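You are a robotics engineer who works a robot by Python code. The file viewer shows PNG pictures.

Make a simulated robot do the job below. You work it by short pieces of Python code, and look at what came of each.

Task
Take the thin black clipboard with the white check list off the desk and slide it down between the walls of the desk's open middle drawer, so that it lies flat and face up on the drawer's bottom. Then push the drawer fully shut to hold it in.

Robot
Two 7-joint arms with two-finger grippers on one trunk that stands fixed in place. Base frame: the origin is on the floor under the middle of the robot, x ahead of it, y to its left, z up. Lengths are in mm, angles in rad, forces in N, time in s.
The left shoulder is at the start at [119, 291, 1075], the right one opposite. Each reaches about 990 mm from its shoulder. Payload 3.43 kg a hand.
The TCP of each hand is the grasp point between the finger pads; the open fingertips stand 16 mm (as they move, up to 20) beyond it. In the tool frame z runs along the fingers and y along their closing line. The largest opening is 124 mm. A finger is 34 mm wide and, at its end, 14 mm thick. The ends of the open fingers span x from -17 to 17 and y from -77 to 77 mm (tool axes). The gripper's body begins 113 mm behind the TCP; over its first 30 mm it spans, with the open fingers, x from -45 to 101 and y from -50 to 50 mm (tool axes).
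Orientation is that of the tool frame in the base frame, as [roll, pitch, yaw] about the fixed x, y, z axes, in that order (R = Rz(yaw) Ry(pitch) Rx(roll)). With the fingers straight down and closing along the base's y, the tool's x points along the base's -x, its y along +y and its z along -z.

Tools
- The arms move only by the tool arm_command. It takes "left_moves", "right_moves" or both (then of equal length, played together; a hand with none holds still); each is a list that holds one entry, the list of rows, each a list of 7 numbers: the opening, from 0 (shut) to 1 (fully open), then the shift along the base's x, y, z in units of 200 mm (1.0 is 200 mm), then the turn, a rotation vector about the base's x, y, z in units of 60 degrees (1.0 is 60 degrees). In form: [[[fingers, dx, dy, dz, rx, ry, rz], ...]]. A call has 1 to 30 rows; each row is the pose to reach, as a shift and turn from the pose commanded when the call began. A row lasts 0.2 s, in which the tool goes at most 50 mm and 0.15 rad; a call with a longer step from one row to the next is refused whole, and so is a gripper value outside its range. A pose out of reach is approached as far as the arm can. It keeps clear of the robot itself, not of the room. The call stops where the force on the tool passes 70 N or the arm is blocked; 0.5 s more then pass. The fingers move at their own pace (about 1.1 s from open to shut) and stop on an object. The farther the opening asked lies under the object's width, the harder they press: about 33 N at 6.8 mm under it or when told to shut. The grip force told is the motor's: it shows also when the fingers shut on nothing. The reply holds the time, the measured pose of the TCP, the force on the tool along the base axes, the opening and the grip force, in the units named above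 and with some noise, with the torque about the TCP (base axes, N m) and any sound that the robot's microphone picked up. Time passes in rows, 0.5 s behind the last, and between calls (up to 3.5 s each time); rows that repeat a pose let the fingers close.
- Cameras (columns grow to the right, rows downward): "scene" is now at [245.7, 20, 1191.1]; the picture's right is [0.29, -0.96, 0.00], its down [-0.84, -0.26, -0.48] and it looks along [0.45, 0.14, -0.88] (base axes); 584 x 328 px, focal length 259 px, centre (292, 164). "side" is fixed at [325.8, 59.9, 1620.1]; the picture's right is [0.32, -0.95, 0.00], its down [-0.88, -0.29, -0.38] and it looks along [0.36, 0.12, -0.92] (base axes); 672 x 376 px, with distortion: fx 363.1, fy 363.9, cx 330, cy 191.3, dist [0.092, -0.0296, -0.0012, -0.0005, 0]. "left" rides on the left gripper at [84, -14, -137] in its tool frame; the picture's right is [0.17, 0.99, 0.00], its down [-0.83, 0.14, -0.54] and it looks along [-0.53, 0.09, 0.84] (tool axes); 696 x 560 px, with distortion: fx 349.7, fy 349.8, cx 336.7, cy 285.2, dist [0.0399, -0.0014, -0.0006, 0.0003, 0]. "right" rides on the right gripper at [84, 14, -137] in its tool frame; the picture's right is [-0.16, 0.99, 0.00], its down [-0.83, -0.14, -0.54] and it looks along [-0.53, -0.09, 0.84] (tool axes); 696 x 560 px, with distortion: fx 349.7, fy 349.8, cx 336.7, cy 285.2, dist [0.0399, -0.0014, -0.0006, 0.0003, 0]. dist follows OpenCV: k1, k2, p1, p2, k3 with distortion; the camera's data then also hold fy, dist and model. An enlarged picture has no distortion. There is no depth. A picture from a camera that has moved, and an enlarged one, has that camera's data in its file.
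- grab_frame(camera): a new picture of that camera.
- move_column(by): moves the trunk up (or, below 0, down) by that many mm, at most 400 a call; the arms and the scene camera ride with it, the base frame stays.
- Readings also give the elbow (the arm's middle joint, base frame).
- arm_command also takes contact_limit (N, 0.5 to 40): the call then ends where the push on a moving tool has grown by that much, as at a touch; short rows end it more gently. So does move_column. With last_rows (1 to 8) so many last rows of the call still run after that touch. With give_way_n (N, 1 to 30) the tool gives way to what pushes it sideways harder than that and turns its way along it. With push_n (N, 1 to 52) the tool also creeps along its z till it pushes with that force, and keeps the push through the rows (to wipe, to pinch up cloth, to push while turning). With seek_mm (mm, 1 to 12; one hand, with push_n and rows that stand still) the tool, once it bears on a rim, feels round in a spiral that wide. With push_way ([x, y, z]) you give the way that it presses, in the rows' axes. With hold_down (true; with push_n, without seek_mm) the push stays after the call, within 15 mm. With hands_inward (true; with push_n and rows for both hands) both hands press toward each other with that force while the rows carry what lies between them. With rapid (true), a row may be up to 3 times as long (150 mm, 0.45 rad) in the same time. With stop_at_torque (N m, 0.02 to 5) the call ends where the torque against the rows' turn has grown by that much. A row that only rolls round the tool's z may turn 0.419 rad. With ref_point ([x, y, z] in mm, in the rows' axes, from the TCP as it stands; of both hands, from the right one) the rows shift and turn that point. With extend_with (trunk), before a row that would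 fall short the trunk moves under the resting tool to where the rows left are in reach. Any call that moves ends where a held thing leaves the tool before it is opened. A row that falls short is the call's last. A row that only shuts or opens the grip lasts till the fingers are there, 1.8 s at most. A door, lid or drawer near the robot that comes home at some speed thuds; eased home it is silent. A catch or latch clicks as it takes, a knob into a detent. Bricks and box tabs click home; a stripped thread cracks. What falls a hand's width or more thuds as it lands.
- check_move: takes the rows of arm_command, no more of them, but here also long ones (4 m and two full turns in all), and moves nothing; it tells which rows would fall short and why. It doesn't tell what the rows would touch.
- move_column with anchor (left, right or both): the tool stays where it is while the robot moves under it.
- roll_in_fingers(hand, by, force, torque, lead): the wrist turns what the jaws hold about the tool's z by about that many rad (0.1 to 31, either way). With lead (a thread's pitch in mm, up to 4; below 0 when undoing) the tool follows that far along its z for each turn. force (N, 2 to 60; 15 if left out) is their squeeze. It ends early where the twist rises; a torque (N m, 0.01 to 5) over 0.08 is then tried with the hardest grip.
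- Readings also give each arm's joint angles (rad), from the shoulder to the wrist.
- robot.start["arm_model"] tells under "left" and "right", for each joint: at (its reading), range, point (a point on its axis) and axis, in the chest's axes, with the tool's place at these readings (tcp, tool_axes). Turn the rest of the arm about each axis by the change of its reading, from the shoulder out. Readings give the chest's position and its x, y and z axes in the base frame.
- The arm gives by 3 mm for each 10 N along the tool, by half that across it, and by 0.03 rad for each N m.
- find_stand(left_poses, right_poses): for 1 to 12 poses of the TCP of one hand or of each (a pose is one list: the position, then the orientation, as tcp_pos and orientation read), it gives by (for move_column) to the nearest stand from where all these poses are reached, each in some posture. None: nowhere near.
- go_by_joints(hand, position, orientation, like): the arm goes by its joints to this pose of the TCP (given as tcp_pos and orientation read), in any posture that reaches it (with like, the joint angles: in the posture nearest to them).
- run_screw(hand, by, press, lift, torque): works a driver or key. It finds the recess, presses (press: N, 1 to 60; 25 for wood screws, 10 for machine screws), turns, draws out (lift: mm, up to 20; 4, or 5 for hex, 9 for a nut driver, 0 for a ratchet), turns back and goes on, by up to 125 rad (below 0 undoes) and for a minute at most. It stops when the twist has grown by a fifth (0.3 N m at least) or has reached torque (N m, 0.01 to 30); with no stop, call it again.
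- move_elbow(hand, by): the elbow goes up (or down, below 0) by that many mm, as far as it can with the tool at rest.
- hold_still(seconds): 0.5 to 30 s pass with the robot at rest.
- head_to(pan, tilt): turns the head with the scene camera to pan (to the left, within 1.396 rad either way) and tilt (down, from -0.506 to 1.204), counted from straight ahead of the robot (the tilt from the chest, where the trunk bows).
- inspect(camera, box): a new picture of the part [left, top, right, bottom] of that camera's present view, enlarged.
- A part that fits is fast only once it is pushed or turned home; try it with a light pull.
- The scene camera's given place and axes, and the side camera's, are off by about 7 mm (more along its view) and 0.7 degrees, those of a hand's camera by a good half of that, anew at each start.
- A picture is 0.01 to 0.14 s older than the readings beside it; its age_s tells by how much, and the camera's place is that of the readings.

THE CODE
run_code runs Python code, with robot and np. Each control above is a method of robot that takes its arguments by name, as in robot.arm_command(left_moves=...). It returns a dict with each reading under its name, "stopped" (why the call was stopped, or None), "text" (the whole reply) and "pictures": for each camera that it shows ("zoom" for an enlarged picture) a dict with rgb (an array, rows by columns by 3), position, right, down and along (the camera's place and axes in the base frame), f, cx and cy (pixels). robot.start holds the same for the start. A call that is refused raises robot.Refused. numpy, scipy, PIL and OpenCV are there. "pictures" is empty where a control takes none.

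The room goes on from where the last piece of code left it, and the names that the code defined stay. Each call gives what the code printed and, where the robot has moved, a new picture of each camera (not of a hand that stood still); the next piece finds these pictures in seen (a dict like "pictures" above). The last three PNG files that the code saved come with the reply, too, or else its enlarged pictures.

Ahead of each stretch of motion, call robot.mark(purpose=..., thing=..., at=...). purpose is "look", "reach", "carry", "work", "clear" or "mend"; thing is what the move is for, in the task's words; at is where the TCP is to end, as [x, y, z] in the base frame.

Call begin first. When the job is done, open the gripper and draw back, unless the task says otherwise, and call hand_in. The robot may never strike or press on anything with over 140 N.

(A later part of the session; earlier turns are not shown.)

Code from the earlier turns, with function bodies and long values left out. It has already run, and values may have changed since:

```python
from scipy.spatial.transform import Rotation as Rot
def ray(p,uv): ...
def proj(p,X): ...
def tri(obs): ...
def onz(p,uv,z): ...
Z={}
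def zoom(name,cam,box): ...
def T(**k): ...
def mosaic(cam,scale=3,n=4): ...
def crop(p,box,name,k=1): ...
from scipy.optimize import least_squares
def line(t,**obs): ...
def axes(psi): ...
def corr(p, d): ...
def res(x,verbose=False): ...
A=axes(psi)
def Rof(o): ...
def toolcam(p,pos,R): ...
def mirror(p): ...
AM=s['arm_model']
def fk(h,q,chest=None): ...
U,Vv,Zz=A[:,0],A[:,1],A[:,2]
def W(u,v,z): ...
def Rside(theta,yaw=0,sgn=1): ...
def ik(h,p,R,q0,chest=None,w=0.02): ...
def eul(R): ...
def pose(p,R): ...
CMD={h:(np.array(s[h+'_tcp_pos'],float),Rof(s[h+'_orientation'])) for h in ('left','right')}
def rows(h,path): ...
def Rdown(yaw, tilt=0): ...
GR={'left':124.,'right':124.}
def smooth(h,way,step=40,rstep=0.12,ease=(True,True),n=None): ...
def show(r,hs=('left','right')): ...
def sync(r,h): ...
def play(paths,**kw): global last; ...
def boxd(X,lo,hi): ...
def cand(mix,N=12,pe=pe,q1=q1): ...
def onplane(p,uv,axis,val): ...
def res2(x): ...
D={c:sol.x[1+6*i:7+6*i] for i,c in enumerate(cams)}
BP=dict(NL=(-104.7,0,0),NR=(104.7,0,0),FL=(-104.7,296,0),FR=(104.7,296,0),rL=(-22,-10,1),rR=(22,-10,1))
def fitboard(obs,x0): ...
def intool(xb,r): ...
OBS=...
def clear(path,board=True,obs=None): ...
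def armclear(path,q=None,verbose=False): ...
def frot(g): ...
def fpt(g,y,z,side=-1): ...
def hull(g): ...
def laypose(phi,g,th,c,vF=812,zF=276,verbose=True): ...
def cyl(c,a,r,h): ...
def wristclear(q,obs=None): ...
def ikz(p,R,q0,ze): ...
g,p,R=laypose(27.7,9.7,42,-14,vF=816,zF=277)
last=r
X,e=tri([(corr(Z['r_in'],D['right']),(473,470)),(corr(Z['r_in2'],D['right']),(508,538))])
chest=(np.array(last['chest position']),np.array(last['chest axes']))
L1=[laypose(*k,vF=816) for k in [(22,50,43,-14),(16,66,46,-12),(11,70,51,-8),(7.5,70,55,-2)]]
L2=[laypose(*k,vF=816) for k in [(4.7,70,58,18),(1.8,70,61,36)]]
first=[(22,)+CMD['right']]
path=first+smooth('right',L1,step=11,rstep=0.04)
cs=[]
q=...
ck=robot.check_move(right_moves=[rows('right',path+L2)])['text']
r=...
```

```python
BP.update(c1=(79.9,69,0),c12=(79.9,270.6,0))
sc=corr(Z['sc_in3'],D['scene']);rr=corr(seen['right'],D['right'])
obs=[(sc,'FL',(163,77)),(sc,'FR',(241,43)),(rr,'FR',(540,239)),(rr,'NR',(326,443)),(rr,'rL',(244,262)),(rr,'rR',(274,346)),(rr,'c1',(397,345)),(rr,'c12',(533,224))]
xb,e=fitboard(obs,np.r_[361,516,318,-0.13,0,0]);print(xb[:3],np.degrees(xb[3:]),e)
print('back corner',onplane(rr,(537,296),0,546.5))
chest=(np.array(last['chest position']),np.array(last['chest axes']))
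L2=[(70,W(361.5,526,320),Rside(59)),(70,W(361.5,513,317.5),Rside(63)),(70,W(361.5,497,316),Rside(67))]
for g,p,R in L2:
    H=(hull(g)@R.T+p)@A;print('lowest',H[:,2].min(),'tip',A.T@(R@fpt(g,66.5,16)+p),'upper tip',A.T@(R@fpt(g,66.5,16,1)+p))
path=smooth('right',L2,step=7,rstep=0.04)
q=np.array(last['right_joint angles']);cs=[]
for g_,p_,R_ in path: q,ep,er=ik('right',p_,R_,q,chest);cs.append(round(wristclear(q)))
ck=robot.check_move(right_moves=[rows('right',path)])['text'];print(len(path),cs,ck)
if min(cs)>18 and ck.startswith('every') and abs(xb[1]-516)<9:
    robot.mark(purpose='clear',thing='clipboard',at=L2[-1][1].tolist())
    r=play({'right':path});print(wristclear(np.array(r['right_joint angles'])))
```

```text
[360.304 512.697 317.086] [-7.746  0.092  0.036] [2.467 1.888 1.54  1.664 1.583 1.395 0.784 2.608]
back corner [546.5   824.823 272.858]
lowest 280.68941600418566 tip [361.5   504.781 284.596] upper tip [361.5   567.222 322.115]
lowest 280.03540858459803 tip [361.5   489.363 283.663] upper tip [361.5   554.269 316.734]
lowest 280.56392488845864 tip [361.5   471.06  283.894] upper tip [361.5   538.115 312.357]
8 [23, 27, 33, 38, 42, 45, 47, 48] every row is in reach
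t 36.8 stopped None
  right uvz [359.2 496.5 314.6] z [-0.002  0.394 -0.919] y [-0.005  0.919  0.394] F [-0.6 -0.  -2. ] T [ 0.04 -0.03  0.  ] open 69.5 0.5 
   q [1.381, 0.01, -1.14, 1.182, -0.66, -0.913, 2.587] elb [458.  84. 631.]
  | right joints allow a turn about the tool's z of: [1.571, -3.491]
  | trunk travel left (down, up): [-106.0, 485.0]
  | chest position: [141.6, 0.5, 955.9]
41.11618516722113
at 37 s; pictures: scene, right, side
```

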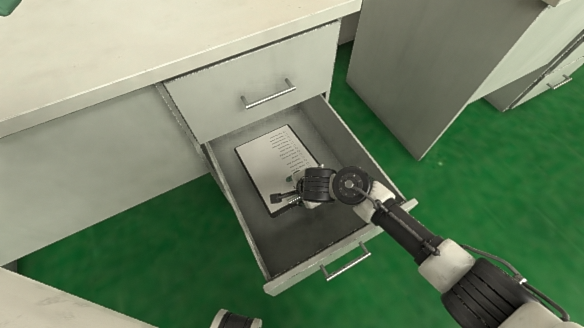

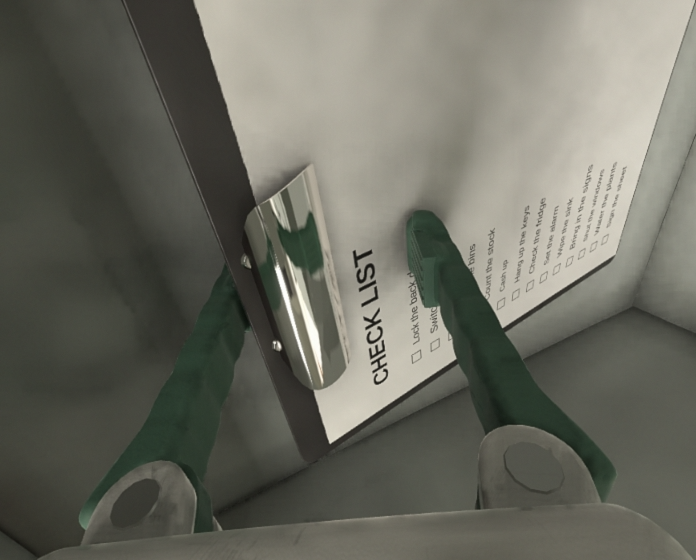

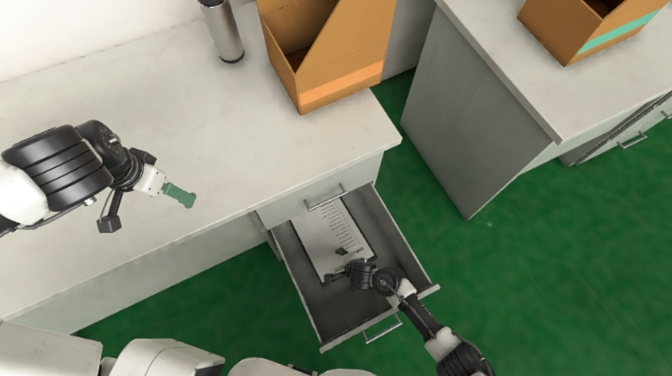

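```python
zoom('r_e','right',[170,190,470,420]);zoom('sc_in4','scene',[220,110,350,230]);zoom('r_e2','right',[190,250,300,370])
rr=corr(seen['right'],D['right'])
obs=[(rr,'FR',(614,255)),(rr,'NR',(330,445)),(rr,'rL',(246,261)),(rr,'rR',(278,345)),(rr,'c1',(416,357)),(rr,'c12',(605,239))]
xb,e=fitboard(obs,np.r_[361,480,318,-0.13,0,0]);print(xb[:3],np.degrees(xb[3:]),e)
bt2,bR2=intool(xb,last)
for nm,X in [('lower base',fpt(69.5,55.6,-20.5)),('lower tip',fpt(69.5,66.5,16)),('upper tip',fpt(69.5,66.5,16,1))]: print(nm,X,bR2.T@(X-bt2))
```

```text
r_e (562, 696, 3) 817.2 386.2 235.1
sc_in4 (328, 584, 3) 708.8 311.1 147.6
r_e2 (562, 696, 3) 1641.0 775.7 165.0
[358.949 471.347 317.922] [-8.608 -1.561  0.509] [0.633 0.112 0.373 0.625 0.46  0.729]
lower base [  0.    -34.651 -18.649] [  0.333 -13.92   -1.934]
lower tip [  0.    -36.133  19.415] [ -0.529   4.875 -35.056]
upper tip [ 0.    36.133 19.415] [ 0.612 66.297  3.003]
at 37 s; pictures: r_e.png, sc_in4.png, r_e2.png
```

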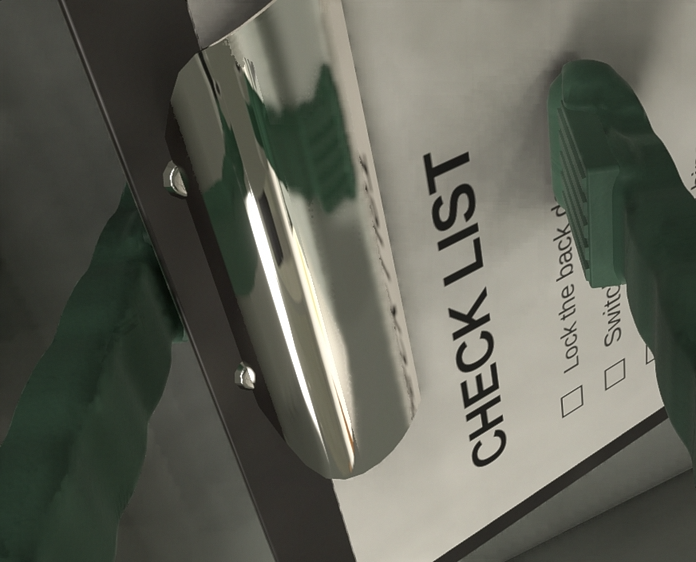

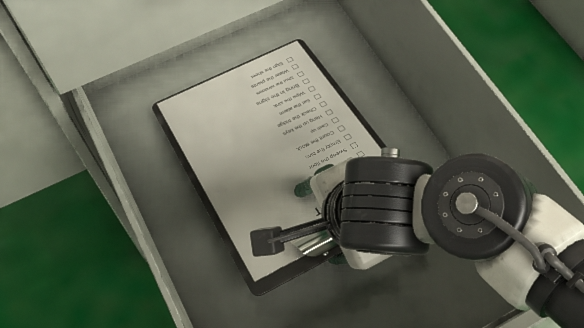

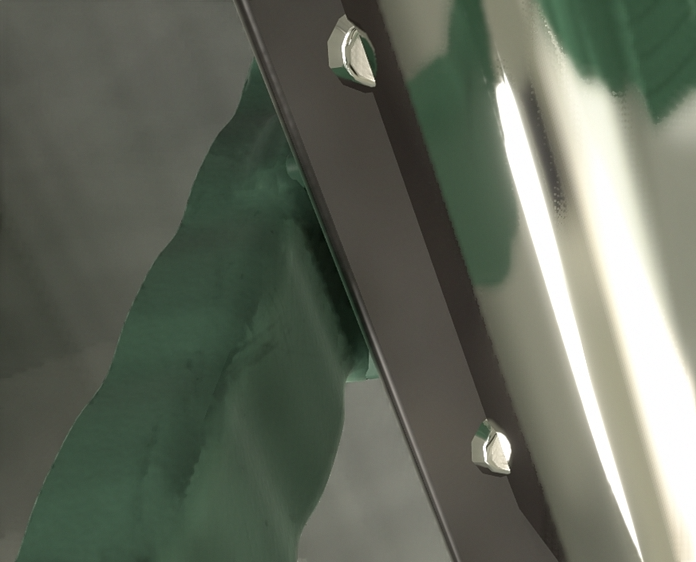

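```python
p0,R0=CMD['right'];base=p0+R0@fpt(70,55.6,-20.5)
path=[]
for th in np.arange(67.6,73.1,0.6):
    R=Rside(th);path.append((70,base+np.array([0,0,(th-67)*0.3])-R@fpt(70,55.6,-20.5),R))
robot.mark(purpose='mend',thing='clipboard',at=path[-1][1].tolist())
r=play({'right':path},stop_at_torque=0.3)
zoom('r_e3','right',[170,190,470,420]);
```

```text
t 38.0 stopped stopped in row 4 (right hand): the torque grew by the amount asked; the commanded pose is now the measured one
  right uvz [361.6 496.9 315.1] z [-0.002  0.384 -0.924] y [-0.005  0.924  0.384] F [-0.6 -1.4 -1.1] T [ 0.13 -0.03 -0.04] open 69.5 0.1 
   q [1.381, 0.003, -1.126, 1.171, -0.677, -0.922, 2.588] elb [458.  88. 633.]
  | right joints allow a turn about the tool's z of: [1.571, -3.491]
  | trunk travel left (down, up): [-105.0, 485.0]
  | chest position: [141.5, 0.5, 956.0]
  | stopped in row 4 (right hand): the torque grew by the amount asked; the commanded pose is now the measured one
r_e3 (562, 696, 3) 817.2 386.2 235.1
at 38 s; pictures: scene, side, r_e3.png
```

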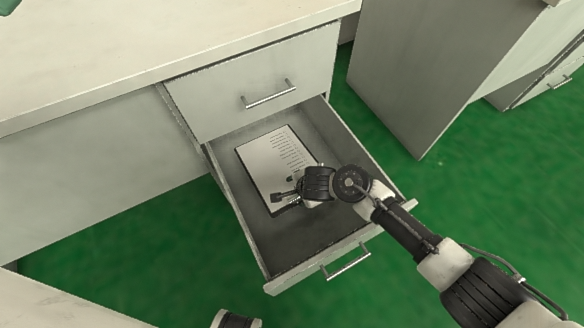

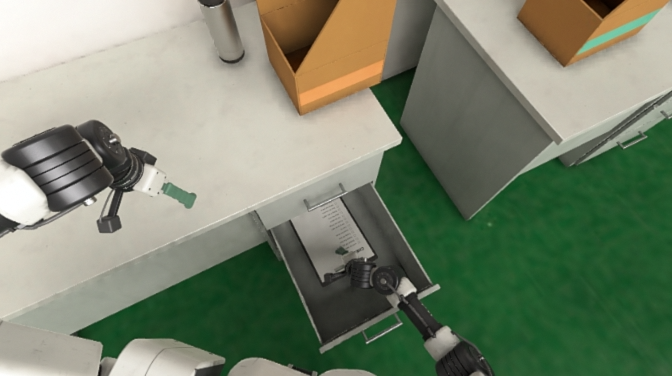

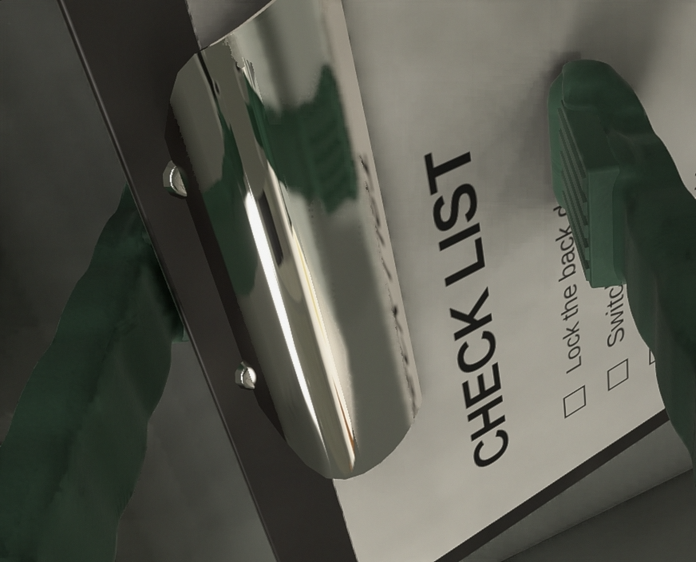

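```python
p0,R0=CMD['right'];th0=np.degrees(np.arctan2(-R0[2,2],Vv@R0[:,2]))
up=lambda g: fpt(g,67,19,1)
lo_=lambda g: fpt(g,55.6,-20.5)
beta=lambda g: np.degrees(np.arctan2((up(g)-lo_(g))[2],(up(g)-lo_(g))[1]))
tip=p0+R0@up(70)
path=[]
for g,pr in [(70,0.9),(70,1.6),(70,1.8),(73.6,1.7),(73.6,1.9),(77.2,1.7),(77.2,1.9),(80.8,1.7)]:
    th=th0+pr+beta(70)-beta(g);R=Rside(th);p=tip-R@up(g);path.append((g,p,R))
    print(g,round(th,1),(A.T@p).round(1),(A.T@(p+R@lo_(g))).round(1),((hull(g)@R.T+p)[:,2].min()).round(1))
robot.mark(purpose='mend',thing='clipboard',at=path[-1][1].tolist())
r=play({'right':path})
zoom('r_e4','right',[0,0,696,560]);zoom('sc_in5','scene',[220,110,350,230]);
```

```text
70 68.3 [361.4 497.  315.8] [361.4 457.7 320.2] 281.0
70 69.0 [361.4 497.1 316.3] [361.4 457.8 321.2] 281.9
70 69.2 [361.4 497.1 316.4] [361.4 457.9 321.5] 282.2
73.6 70.4 [361.4 495.2 316.5] [361.4 454.8 321.9] 282.3
73.6 70.6 [361.4 495.3 316.7] [361.4 454.9 322.1] 282.6
77.2 71.5 [361.4 493.4 316.7] [361.4 451.7 322.4] 282.6
77.2 71.7 [361.4 493.4 316.8] [361.4 451.8 322.7] 282.9
80.8 72.6 [361.4 491.5 316.8] [361.4 448.6 322.9] 283.0
t 40.1 stopped None
  right uvz [362.2 493.  318.2] z [-0.002  0.317 -0.948] y [0.002 0.948 0.317] F [0.4 0.4 0.4] T [ 0.59 -0.05  0.02] open 81.5 0.9 
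   q [1.358, -0.049, -1.012, 1.127, -0.766, -1.012, 2.553] elb [440.  95. 627.]
  | right joints allow a turn about the tool's z of: [1.571, -3.665]
  | trunk travel left (down, up): [-105.0, 485.0]
  | chest position: [141.7, 0.3, 955.5]
r_e4 (562, 696, 3) 359.4 337.8 285.5
sc_in5 (328, 584, 3) 708.8 311.1 147.6
at 40 s; pictures: scene, right, side, r_e4.png, sc_in5.png
```

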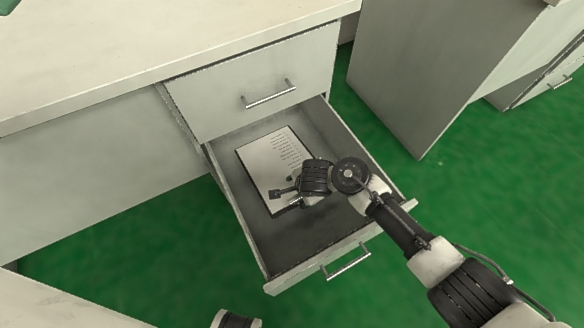

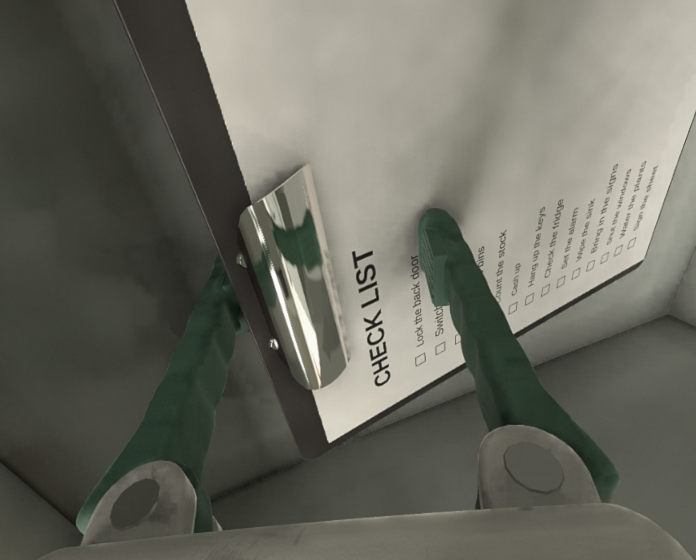

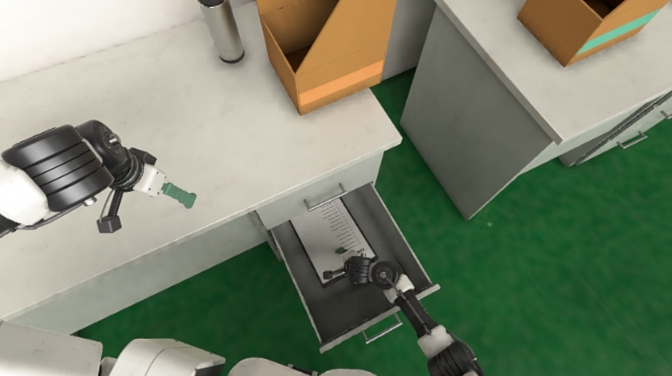

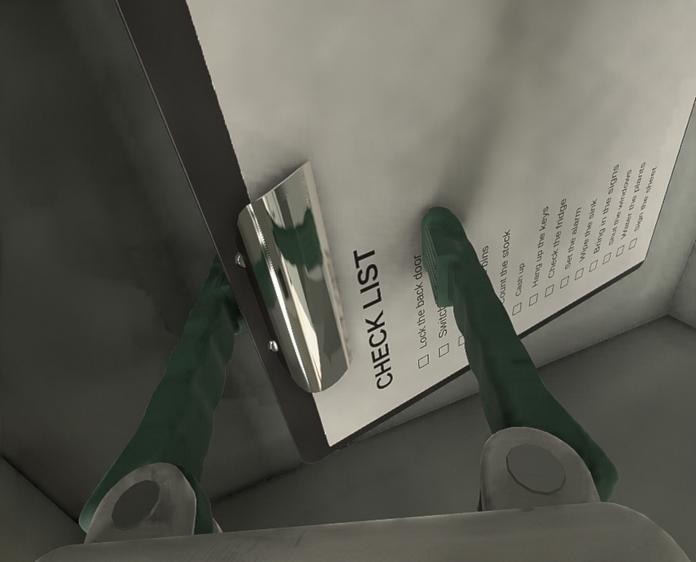

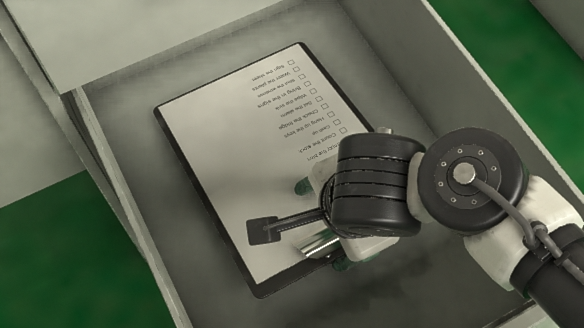

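```python
zoom('r_e5','right',[190,250,300,370]);zoom('r_e6','right',[170,190,470,420])
rr=corr(seen['right'],D['right'])
obs=[(rr,'FR',(641,262)),(rr,'NR',(329,443)),(rr,'rL',(241,260)),(rr,'rR',(274,344)),(rr,'c1',(420,359)),(rr,'c12',(632,243))]
xb,e=fitboard(obs,np.r_[361,480,318,-0.13,0,0]);print(xb[:3],np.degrees(xb[3:]),e)
bt2,bR2=intool(xb,last)
for nm,X in [('lower base',fpt(81.5,55.6,-20.5)),('lower tip',fpt(81.5,66.5,16)),('upper tip',fpt(81.5,66.5,16,1))]: print(nm,X,bR2.T@(X-bt2))
```

```text
r_e5 (562, 696, 3) 1641.0 775.7 165.0
r_e6 (562, 696, 3) 817.2 386.2 235.1
[359.686 467.329 322.767] [-9.25  -1.307  0.518] [1.505 0.61  0.792 0.179 0.248 1.317]
lower base [  0.    -39.437 -18.606] [  2.317 -17.544  -2.326]
lower tip [  0.    -43.086  19.311] [  1.528  -3.126 -37.576]
upper tip [ 0.    43.086 19.311] [ 3.147 73.141  2.504]
at 40 s; pictures: r_e5.png, r_e6.png
```

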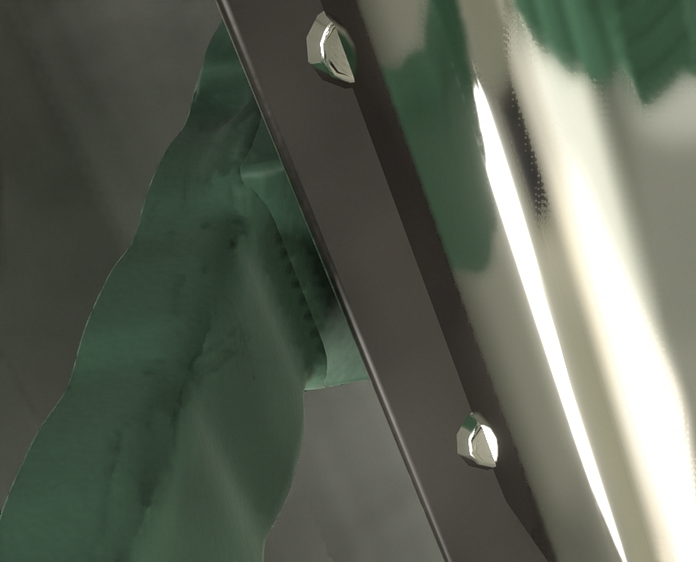

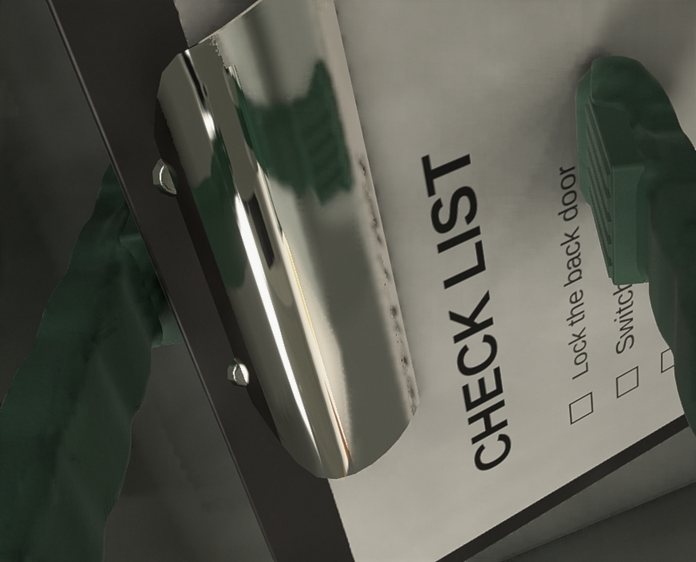

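```python
path=[]
for i,(g,pr) in enumerate([(85,1.6),(85,1.8),(88.6,1.6),(88.6,1.8),(92.2,1.6)]):
    th=th0+pr+beta(70)-beta(g);R=Rside(th);p=tip-R@up(g)+W(0,-1.2,-0.6)*(i+1);path.append((g,p,R))
    print(g,round(th,1),(A.T@p).round(1),(A.T@(p+R@lo_(g))).round(1),((hull(g)@R.T+p)[:,2].min()).round(1))
robot.mark(purpose='mend',thing='clipboard',at=path[-1][1].tolist())
r=play({'right':path})
zoom('sc_in6','scene',[220,110,350,230]);
```

```text
85 73.6 [361.4 488.1 316.3] [361.4 443.7 322.7] 282.7
85 73.8 [361.4 487.  315.9] [361.4 442.6 322.4] 282.4
88.6 74.6 [361.4 483.9 315.2] [361.4 438.2 322. ] 282.0
88.6 74.8 [361.4 482.7 314.8] [361.4 437.  321.7] 281.7
92.2 75.5 [361.4 479.6 314.1] [361.4 432.6 321.3] 281.3
t 41.5 stopped None
  right uvz [361.8 480.7 314.9] z [-0.003  0.246 -0.969] y [-0.     0.969  0.246] F [-0.3 -1.   0.4] T [ 0.01 -0.01 -0.02] open 92.6 0.0 
   q [1.353, -0.08, -0.955, 1.087, -0.855, -1.073, 2.573] elb [431.  98. 627.]
  | right joints allow a turn about the tool's z of: [1.571, -3.84]
  | trunk travel left (down, up): [-105.0, 485.0]
  | chest position: [141.7, 0.4, 955.5]
sc_in6 (328, 584, 3) 708.8 311.1 147.6
at 41 s; pictures: scene, right, side, sc_in6.png
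```

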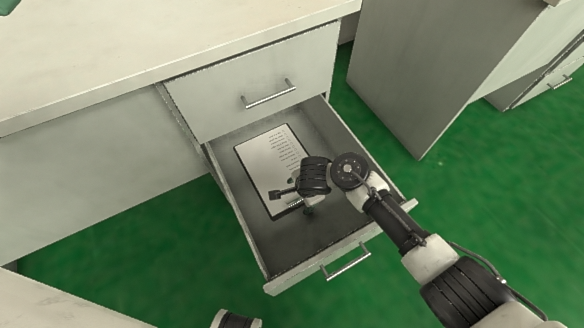

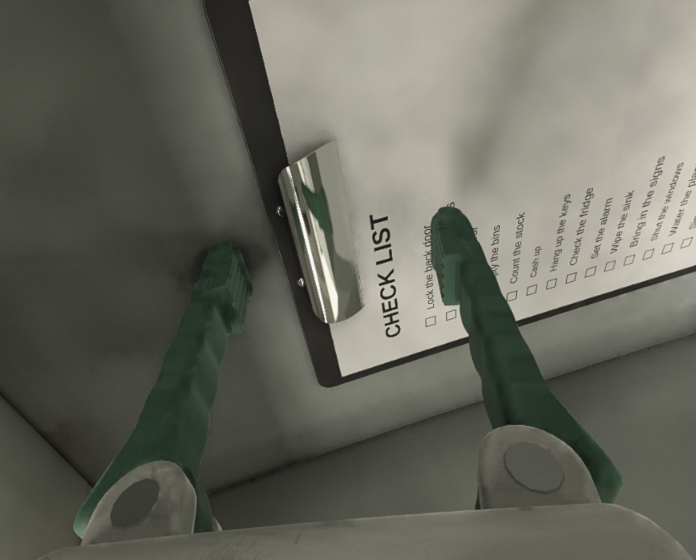

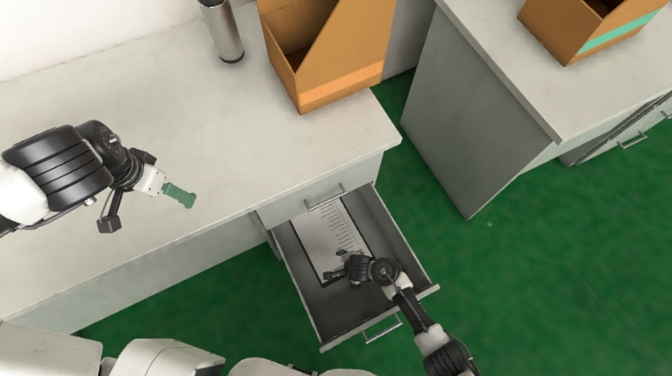

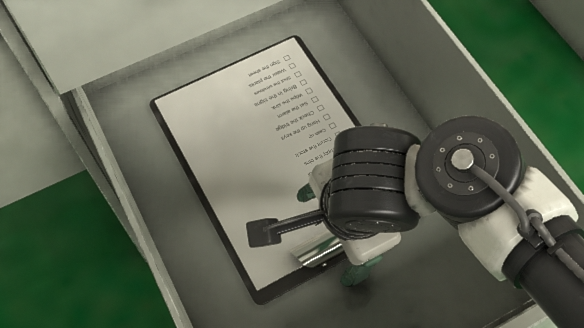

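```python
rr=corr(seen['right'],D['right']);sc=corr(Z['sc_in6'],D['scene'])
obs=[(rr,'NR',(341,376)),(rr,'rL',(280,211)),(rr,'rR',(301,282)),(rr,'c1',(430,322)),(sc,'FL',(155,100)),(sc,'FR',(293,37)),(sc,'NL',(256,290))]
xb,e=fitboard(obs,np.r_[361,480,280,0,0,0]);print(xb[:3],np.degrees(xb[3:]),e)
chest=(np.array(last['chest position']),np.array(last['chest axes']))
way=[(92,W(361,474,360),Rside(72)),(50,W(361,445,450),Rside(58)),(10,W(361,385,520),Rside(44)),(2,W(361,305,545),Rside(36)),(2,W(361,238,515),Rside(35)),(2,W(361,240,452),Rside(36))]
path=smooth('right',way,step=36,rstep=0.1)
q=np.array(last['right_joint angles']);cs=[]
for g_,p_,R_ in path: q,ep,er=ik('right',p_,R_,q,chest);cs.append(round(wristclear(q)))
print(q,fk('right',q,chest)[2][3])
cl=clear(path[2:],board=False)
ck=robot.check_move(right_moves=[rows('right',path+[(2,W(361,665,452),Rside(36))])])['text'];print(len(path),cs,cl,ck)
if abs(xb[3])<0.03 and min(cs)>25 and min(cl.values())>10 and ck.startswith('every'):
    robot.mark(purpose='reach',thing='middle drawer',at=path[-1][1].tolist())
    r=play({'right':path})
    zoom('sc_in7','scene',[200,90,430,300]);
```

```text
[360.202 475.783 276.619] [0.938 0.328 0.574] [0.28  0.729 0.529 0.986 0.961 1.482 1.652]
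[ 0.445  0.66  -0.759  2.263  0.029 -0.625  1.801] [  69.67  -508.96   634.701]
15 [65, 75, 90, 100, 113, 129, 145, 165, 189, 214, 234, 248, 231, 218, 211] {'hand:front2': 16, 'hand:wallL': 77, 'hand:bottom': 69, 'hand:handle2': 48} every row is in reach
t 44.9 stopped None
  right uvz [360.1 239.2 452.6] z [-0.     0.809 -0.588] y [-0.003  0.588  0.809] F [ 0.6  0.4 -1.2] T [0.01 0.02 0.03] open 0.0 31.0 
   q [0.442, 0.66, -0.763, 2.264, 0.035, -0.627, 1.794] elb [ 410. -309.  636.]
  | right joints allow a turn about the tool's z of: [1.222, -4.887]
  | trunk travel left (down, up): [-105.0, 485.0]
  | chest position: [141.6, 0.4, 955.7]
sc_in7 (328, 584, 3) 405.1 256.1 115.6
at 45 s; pictures: scene, right, side, sc_in7.png
```

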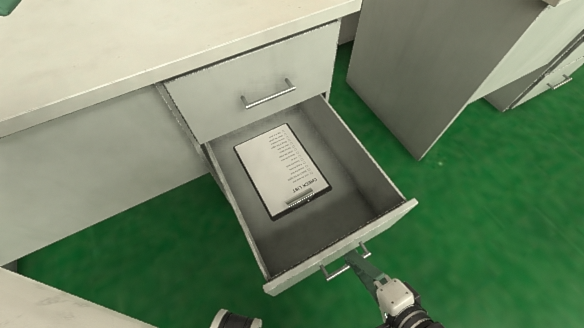

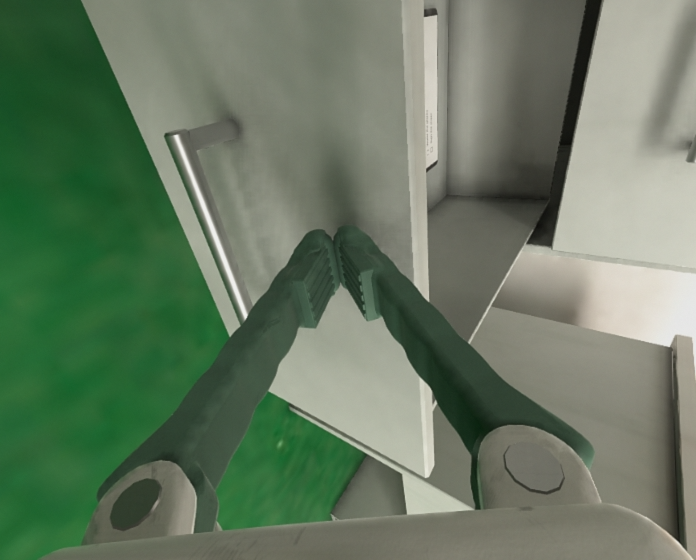

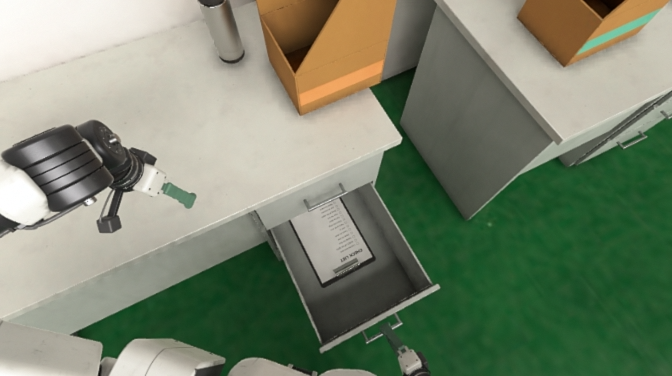

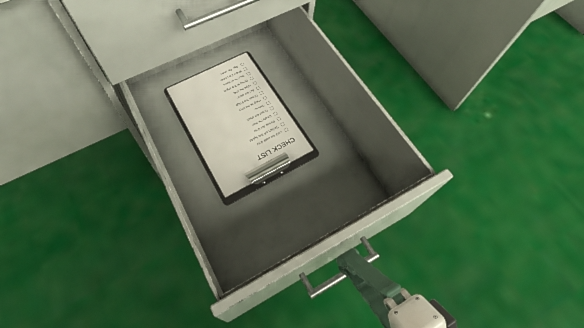

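```python
st=np.array([5,6,6,7,10,14,18]+[21]*13+[19,15,11,7]);vs=240+np.cumsum(st)*(630-240)/st.sum()
path=[(2,W(361,v,452),Rside(36)) for v in vs]
print(len(path),clear(path+[(2,W(361,655,452),Rside(36))],board=False,obs={k:OBS[k] for k in ('desk','front1','handle1')}))
robot.mark(purpose='work',thing='middle drawer',at=W(361,656,452).tolist())
r=play({'right':path})
zoom('sc_p1','scene',[170,30,370,220]);
```

```text
24 {'hand:front1': 20, 'hand:handle1': 52}
t 50.2 stopped None
  right uvz [360.1 630.1 451.2] z [ 0.     0.806 -0.592] y [-0.002  0.592  0.806] F [-0.6 -2.5 -1. ] T [-0.01  0.02 -0.01] open 0.0 31.1 
   q [1.187, -0.136, -0.822, 1.281, -0.122, -0.702, 1.826] elb [382.  77. 601.]
  | right joints allow a turn about the tool's z of: [0.524, -3.665]
  | trunk travel left (down, up): [-105.0, 485.0]
  | chest position: [141.5, 0.3, 956.1]
sc_p1 (328, 584, 3) 447.7 330.0 231.3
at 50 s; pictures: scene, right, side, sc_p1.png
```

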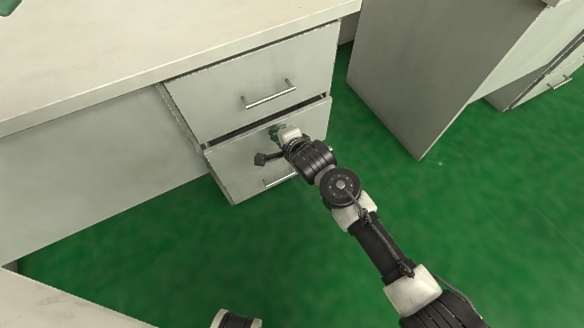

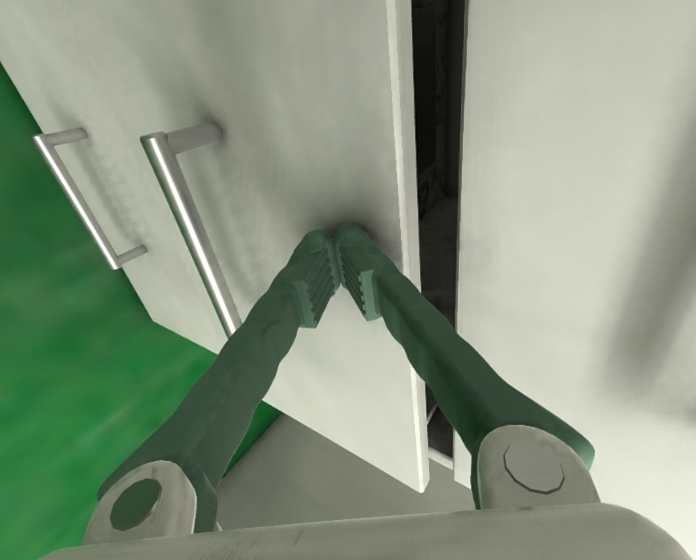

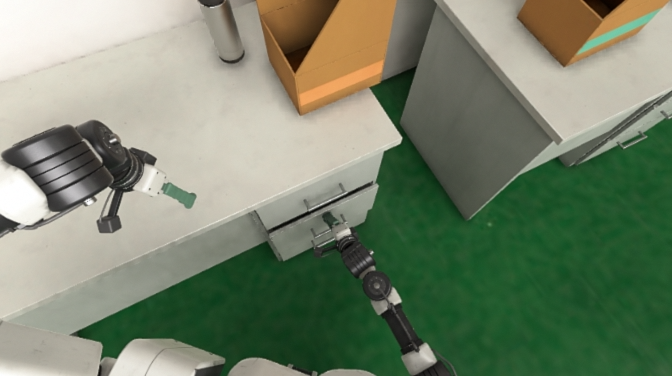

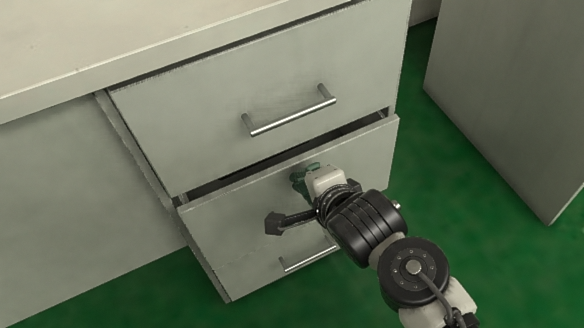

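```python
robot.mark(purpose='work',thing='middle drawer',at=W(361,656,452).tolist())
r=play({'right':[(2,W(361,v,452),Rside(36)) for v in np.arange(634,672,4)]},contact_limit=12)
zoom('sc_p2','scene',[170,30,370,220]);zoom('r_p2','right',[330,360,530,520]);zoom('sd_p2','side',[245,150,390,270])
```

```text
t 52.3 stopped stopped in row 8 (right hand): the force on the tool changed by as much as was asked; the commanded pose now lies on the row's line, as far along as the tool got
  right uvz [361.2 651.6 452. ] z [ 0.     0.808 -0.589] y [-0.002  0.589  0.808] F [ 0.4 -3.6  0.2] T [0.03 0.   0.02] open 0.0 31.0 
   q [1.237, -0.178, -0.826, 1.182, -0.12, -0.665, 1.836] elb [380. 100. 616.]
  | right joints allow a turn about the tool's z of: [0.349, -3.491]
  | trunk travel left (down, up): [-106.0, 485.0]
  | chest position: [141.3, 0.3, 956.4]
  | heard: thud
  | stopped in row 8 (right hand): the force on the tool changed by as much as was asked; the commanded pose now lies on the row's line, as far along as the tool got
sc_p2 (328, 584, 3) 447.7 330.0 231.3
r_p2 (562, 696, 3) 1232.8 23.6 -256.6
sd_p2 (378, 672, 3) 1148.4 374.9 130.1
at 52 s; pictures: scene, right, side, sc_p2.png, r_p2.png, sd_p2.png
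```

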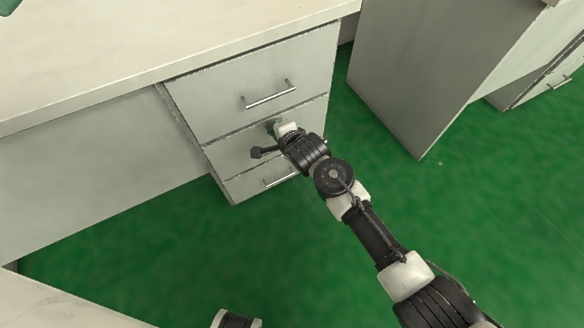

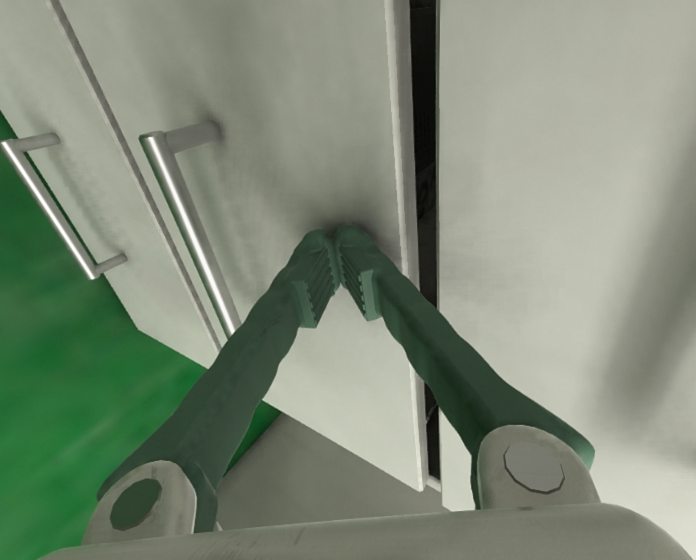

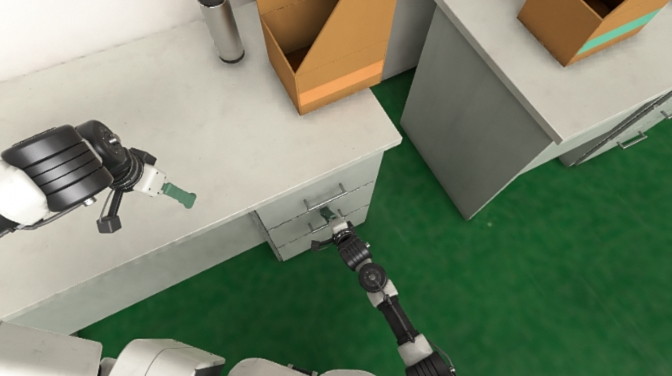

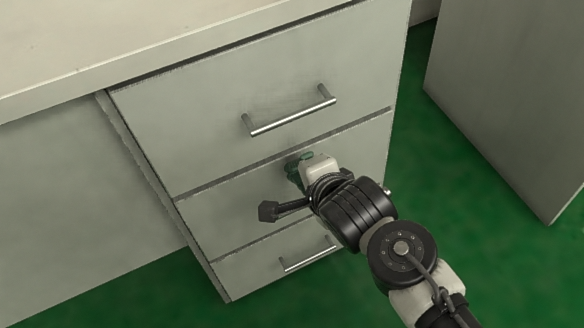

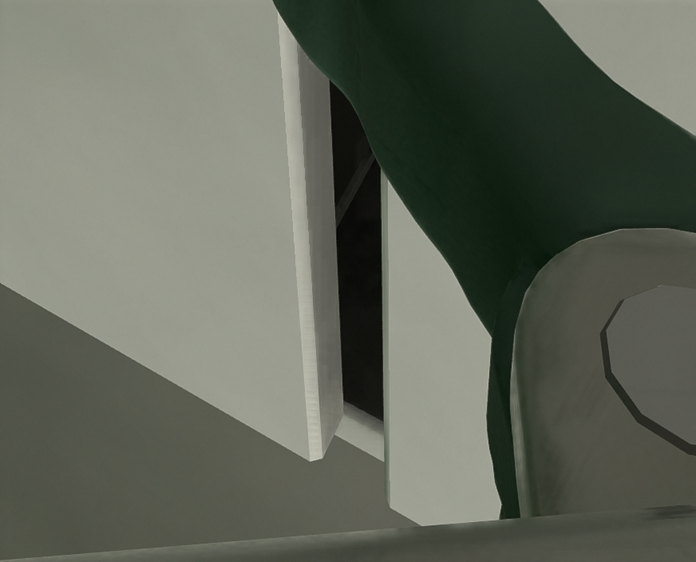

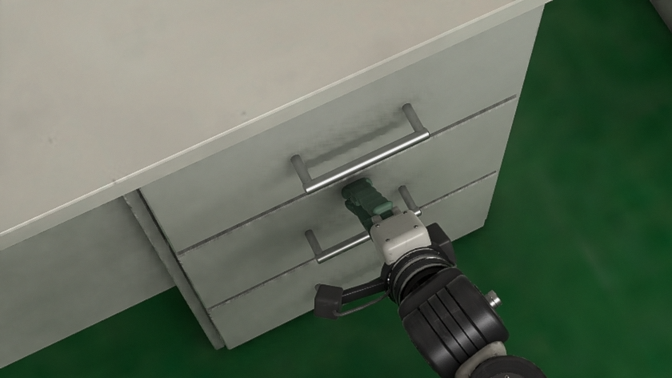

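```python
a=corr(Z['r_p2'],D['right'])
m=onplane(a,(310,461),0,560.5);t=onplane(a,(390,507),0,560.5);print('middle front',m,'top front',t)
a=corr(Z['sc_p2'],D['scene']);print(onplane(a,(171,198),0,160.5),onplane(a,(175,204),0,160.5))
if abs(m[1]-t[1])<2:
    robot.mark(purpose='clear',thing='middle drawer',at=W(375,470,540).tolist())
    path=smooth('right',[(10,W(361,610,462),Rside(36)),(124,W(375,470,540),Rside(36))],step=32)
    print(clear(path,board=False,obs={k:OBS[k] for k in ('desk','front1','handle1')}))
    r=play({'right':path})
    zoom('sc_end','scene',[150,20,380,220]);zoom('sd_end','side',[245,150,390,270])
```

```text
middle front [560.5   673.407 475.088] top front [560.5   673.394 493.039]
[160.5   665.371 503.82 ] [160.5   671.946 477.843]
{'hand:front1': 29, 'hand:handle1': 60}
t 54.6 stopped None
  right uvz [375.7 468.  540.6] z [-0.001  0.81  -0.587] y [0.004 0.587 0.81 ] F [-0.1  0.1 -0.1] T [-0.03 -0.01 -0.01] open 124.0 0.0 
   q [0.929, 0.131, -0.682, 2.004, -0.394, -1.033, 2.007] elb [391. -60. 566.]
  | right joints allow a turn about the tool's z of: [1.047, -6.283]
  | trunk travel left (down, up): [-106.0, 485.0]
  | chest position: [142.4, -0.3, 958.0]
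sc_end (328, 584, 3) 425.3 336.3 236.2
sd_end (378, 672, 3) 1148.4 374.9 130.1
at 55 s; pictures: scene, right, side, sc_end.png, sd_end.png
```

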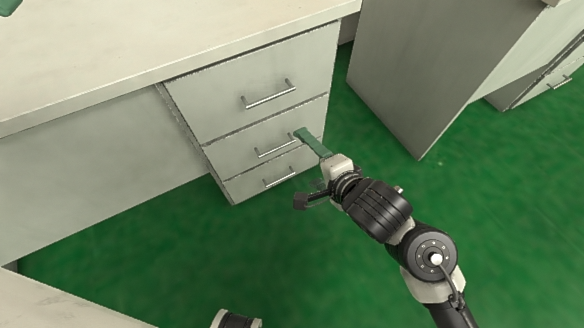

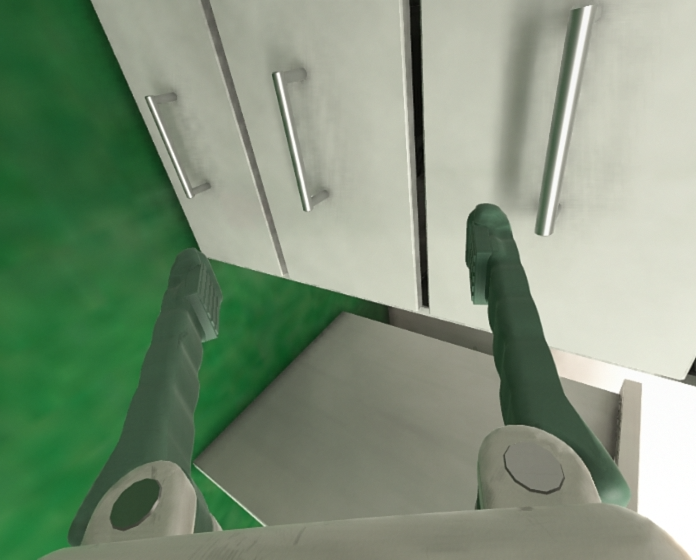

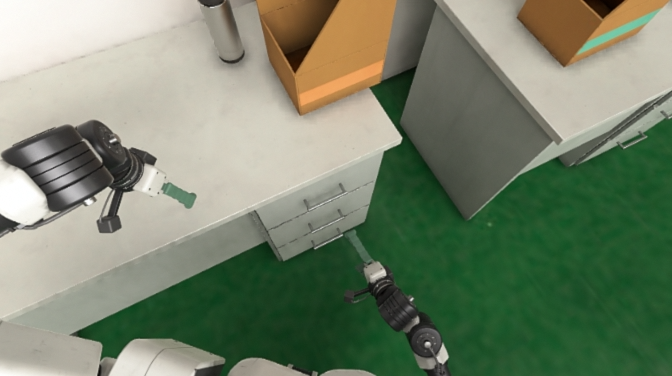

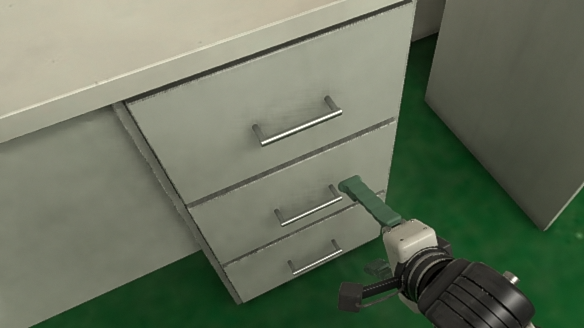

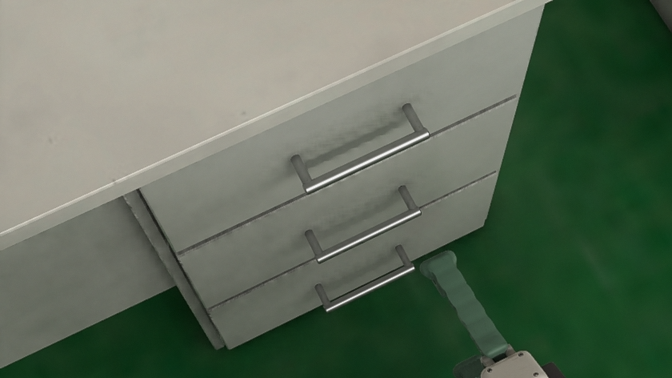

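Request:
hand_in()

```text
Handed in.
```

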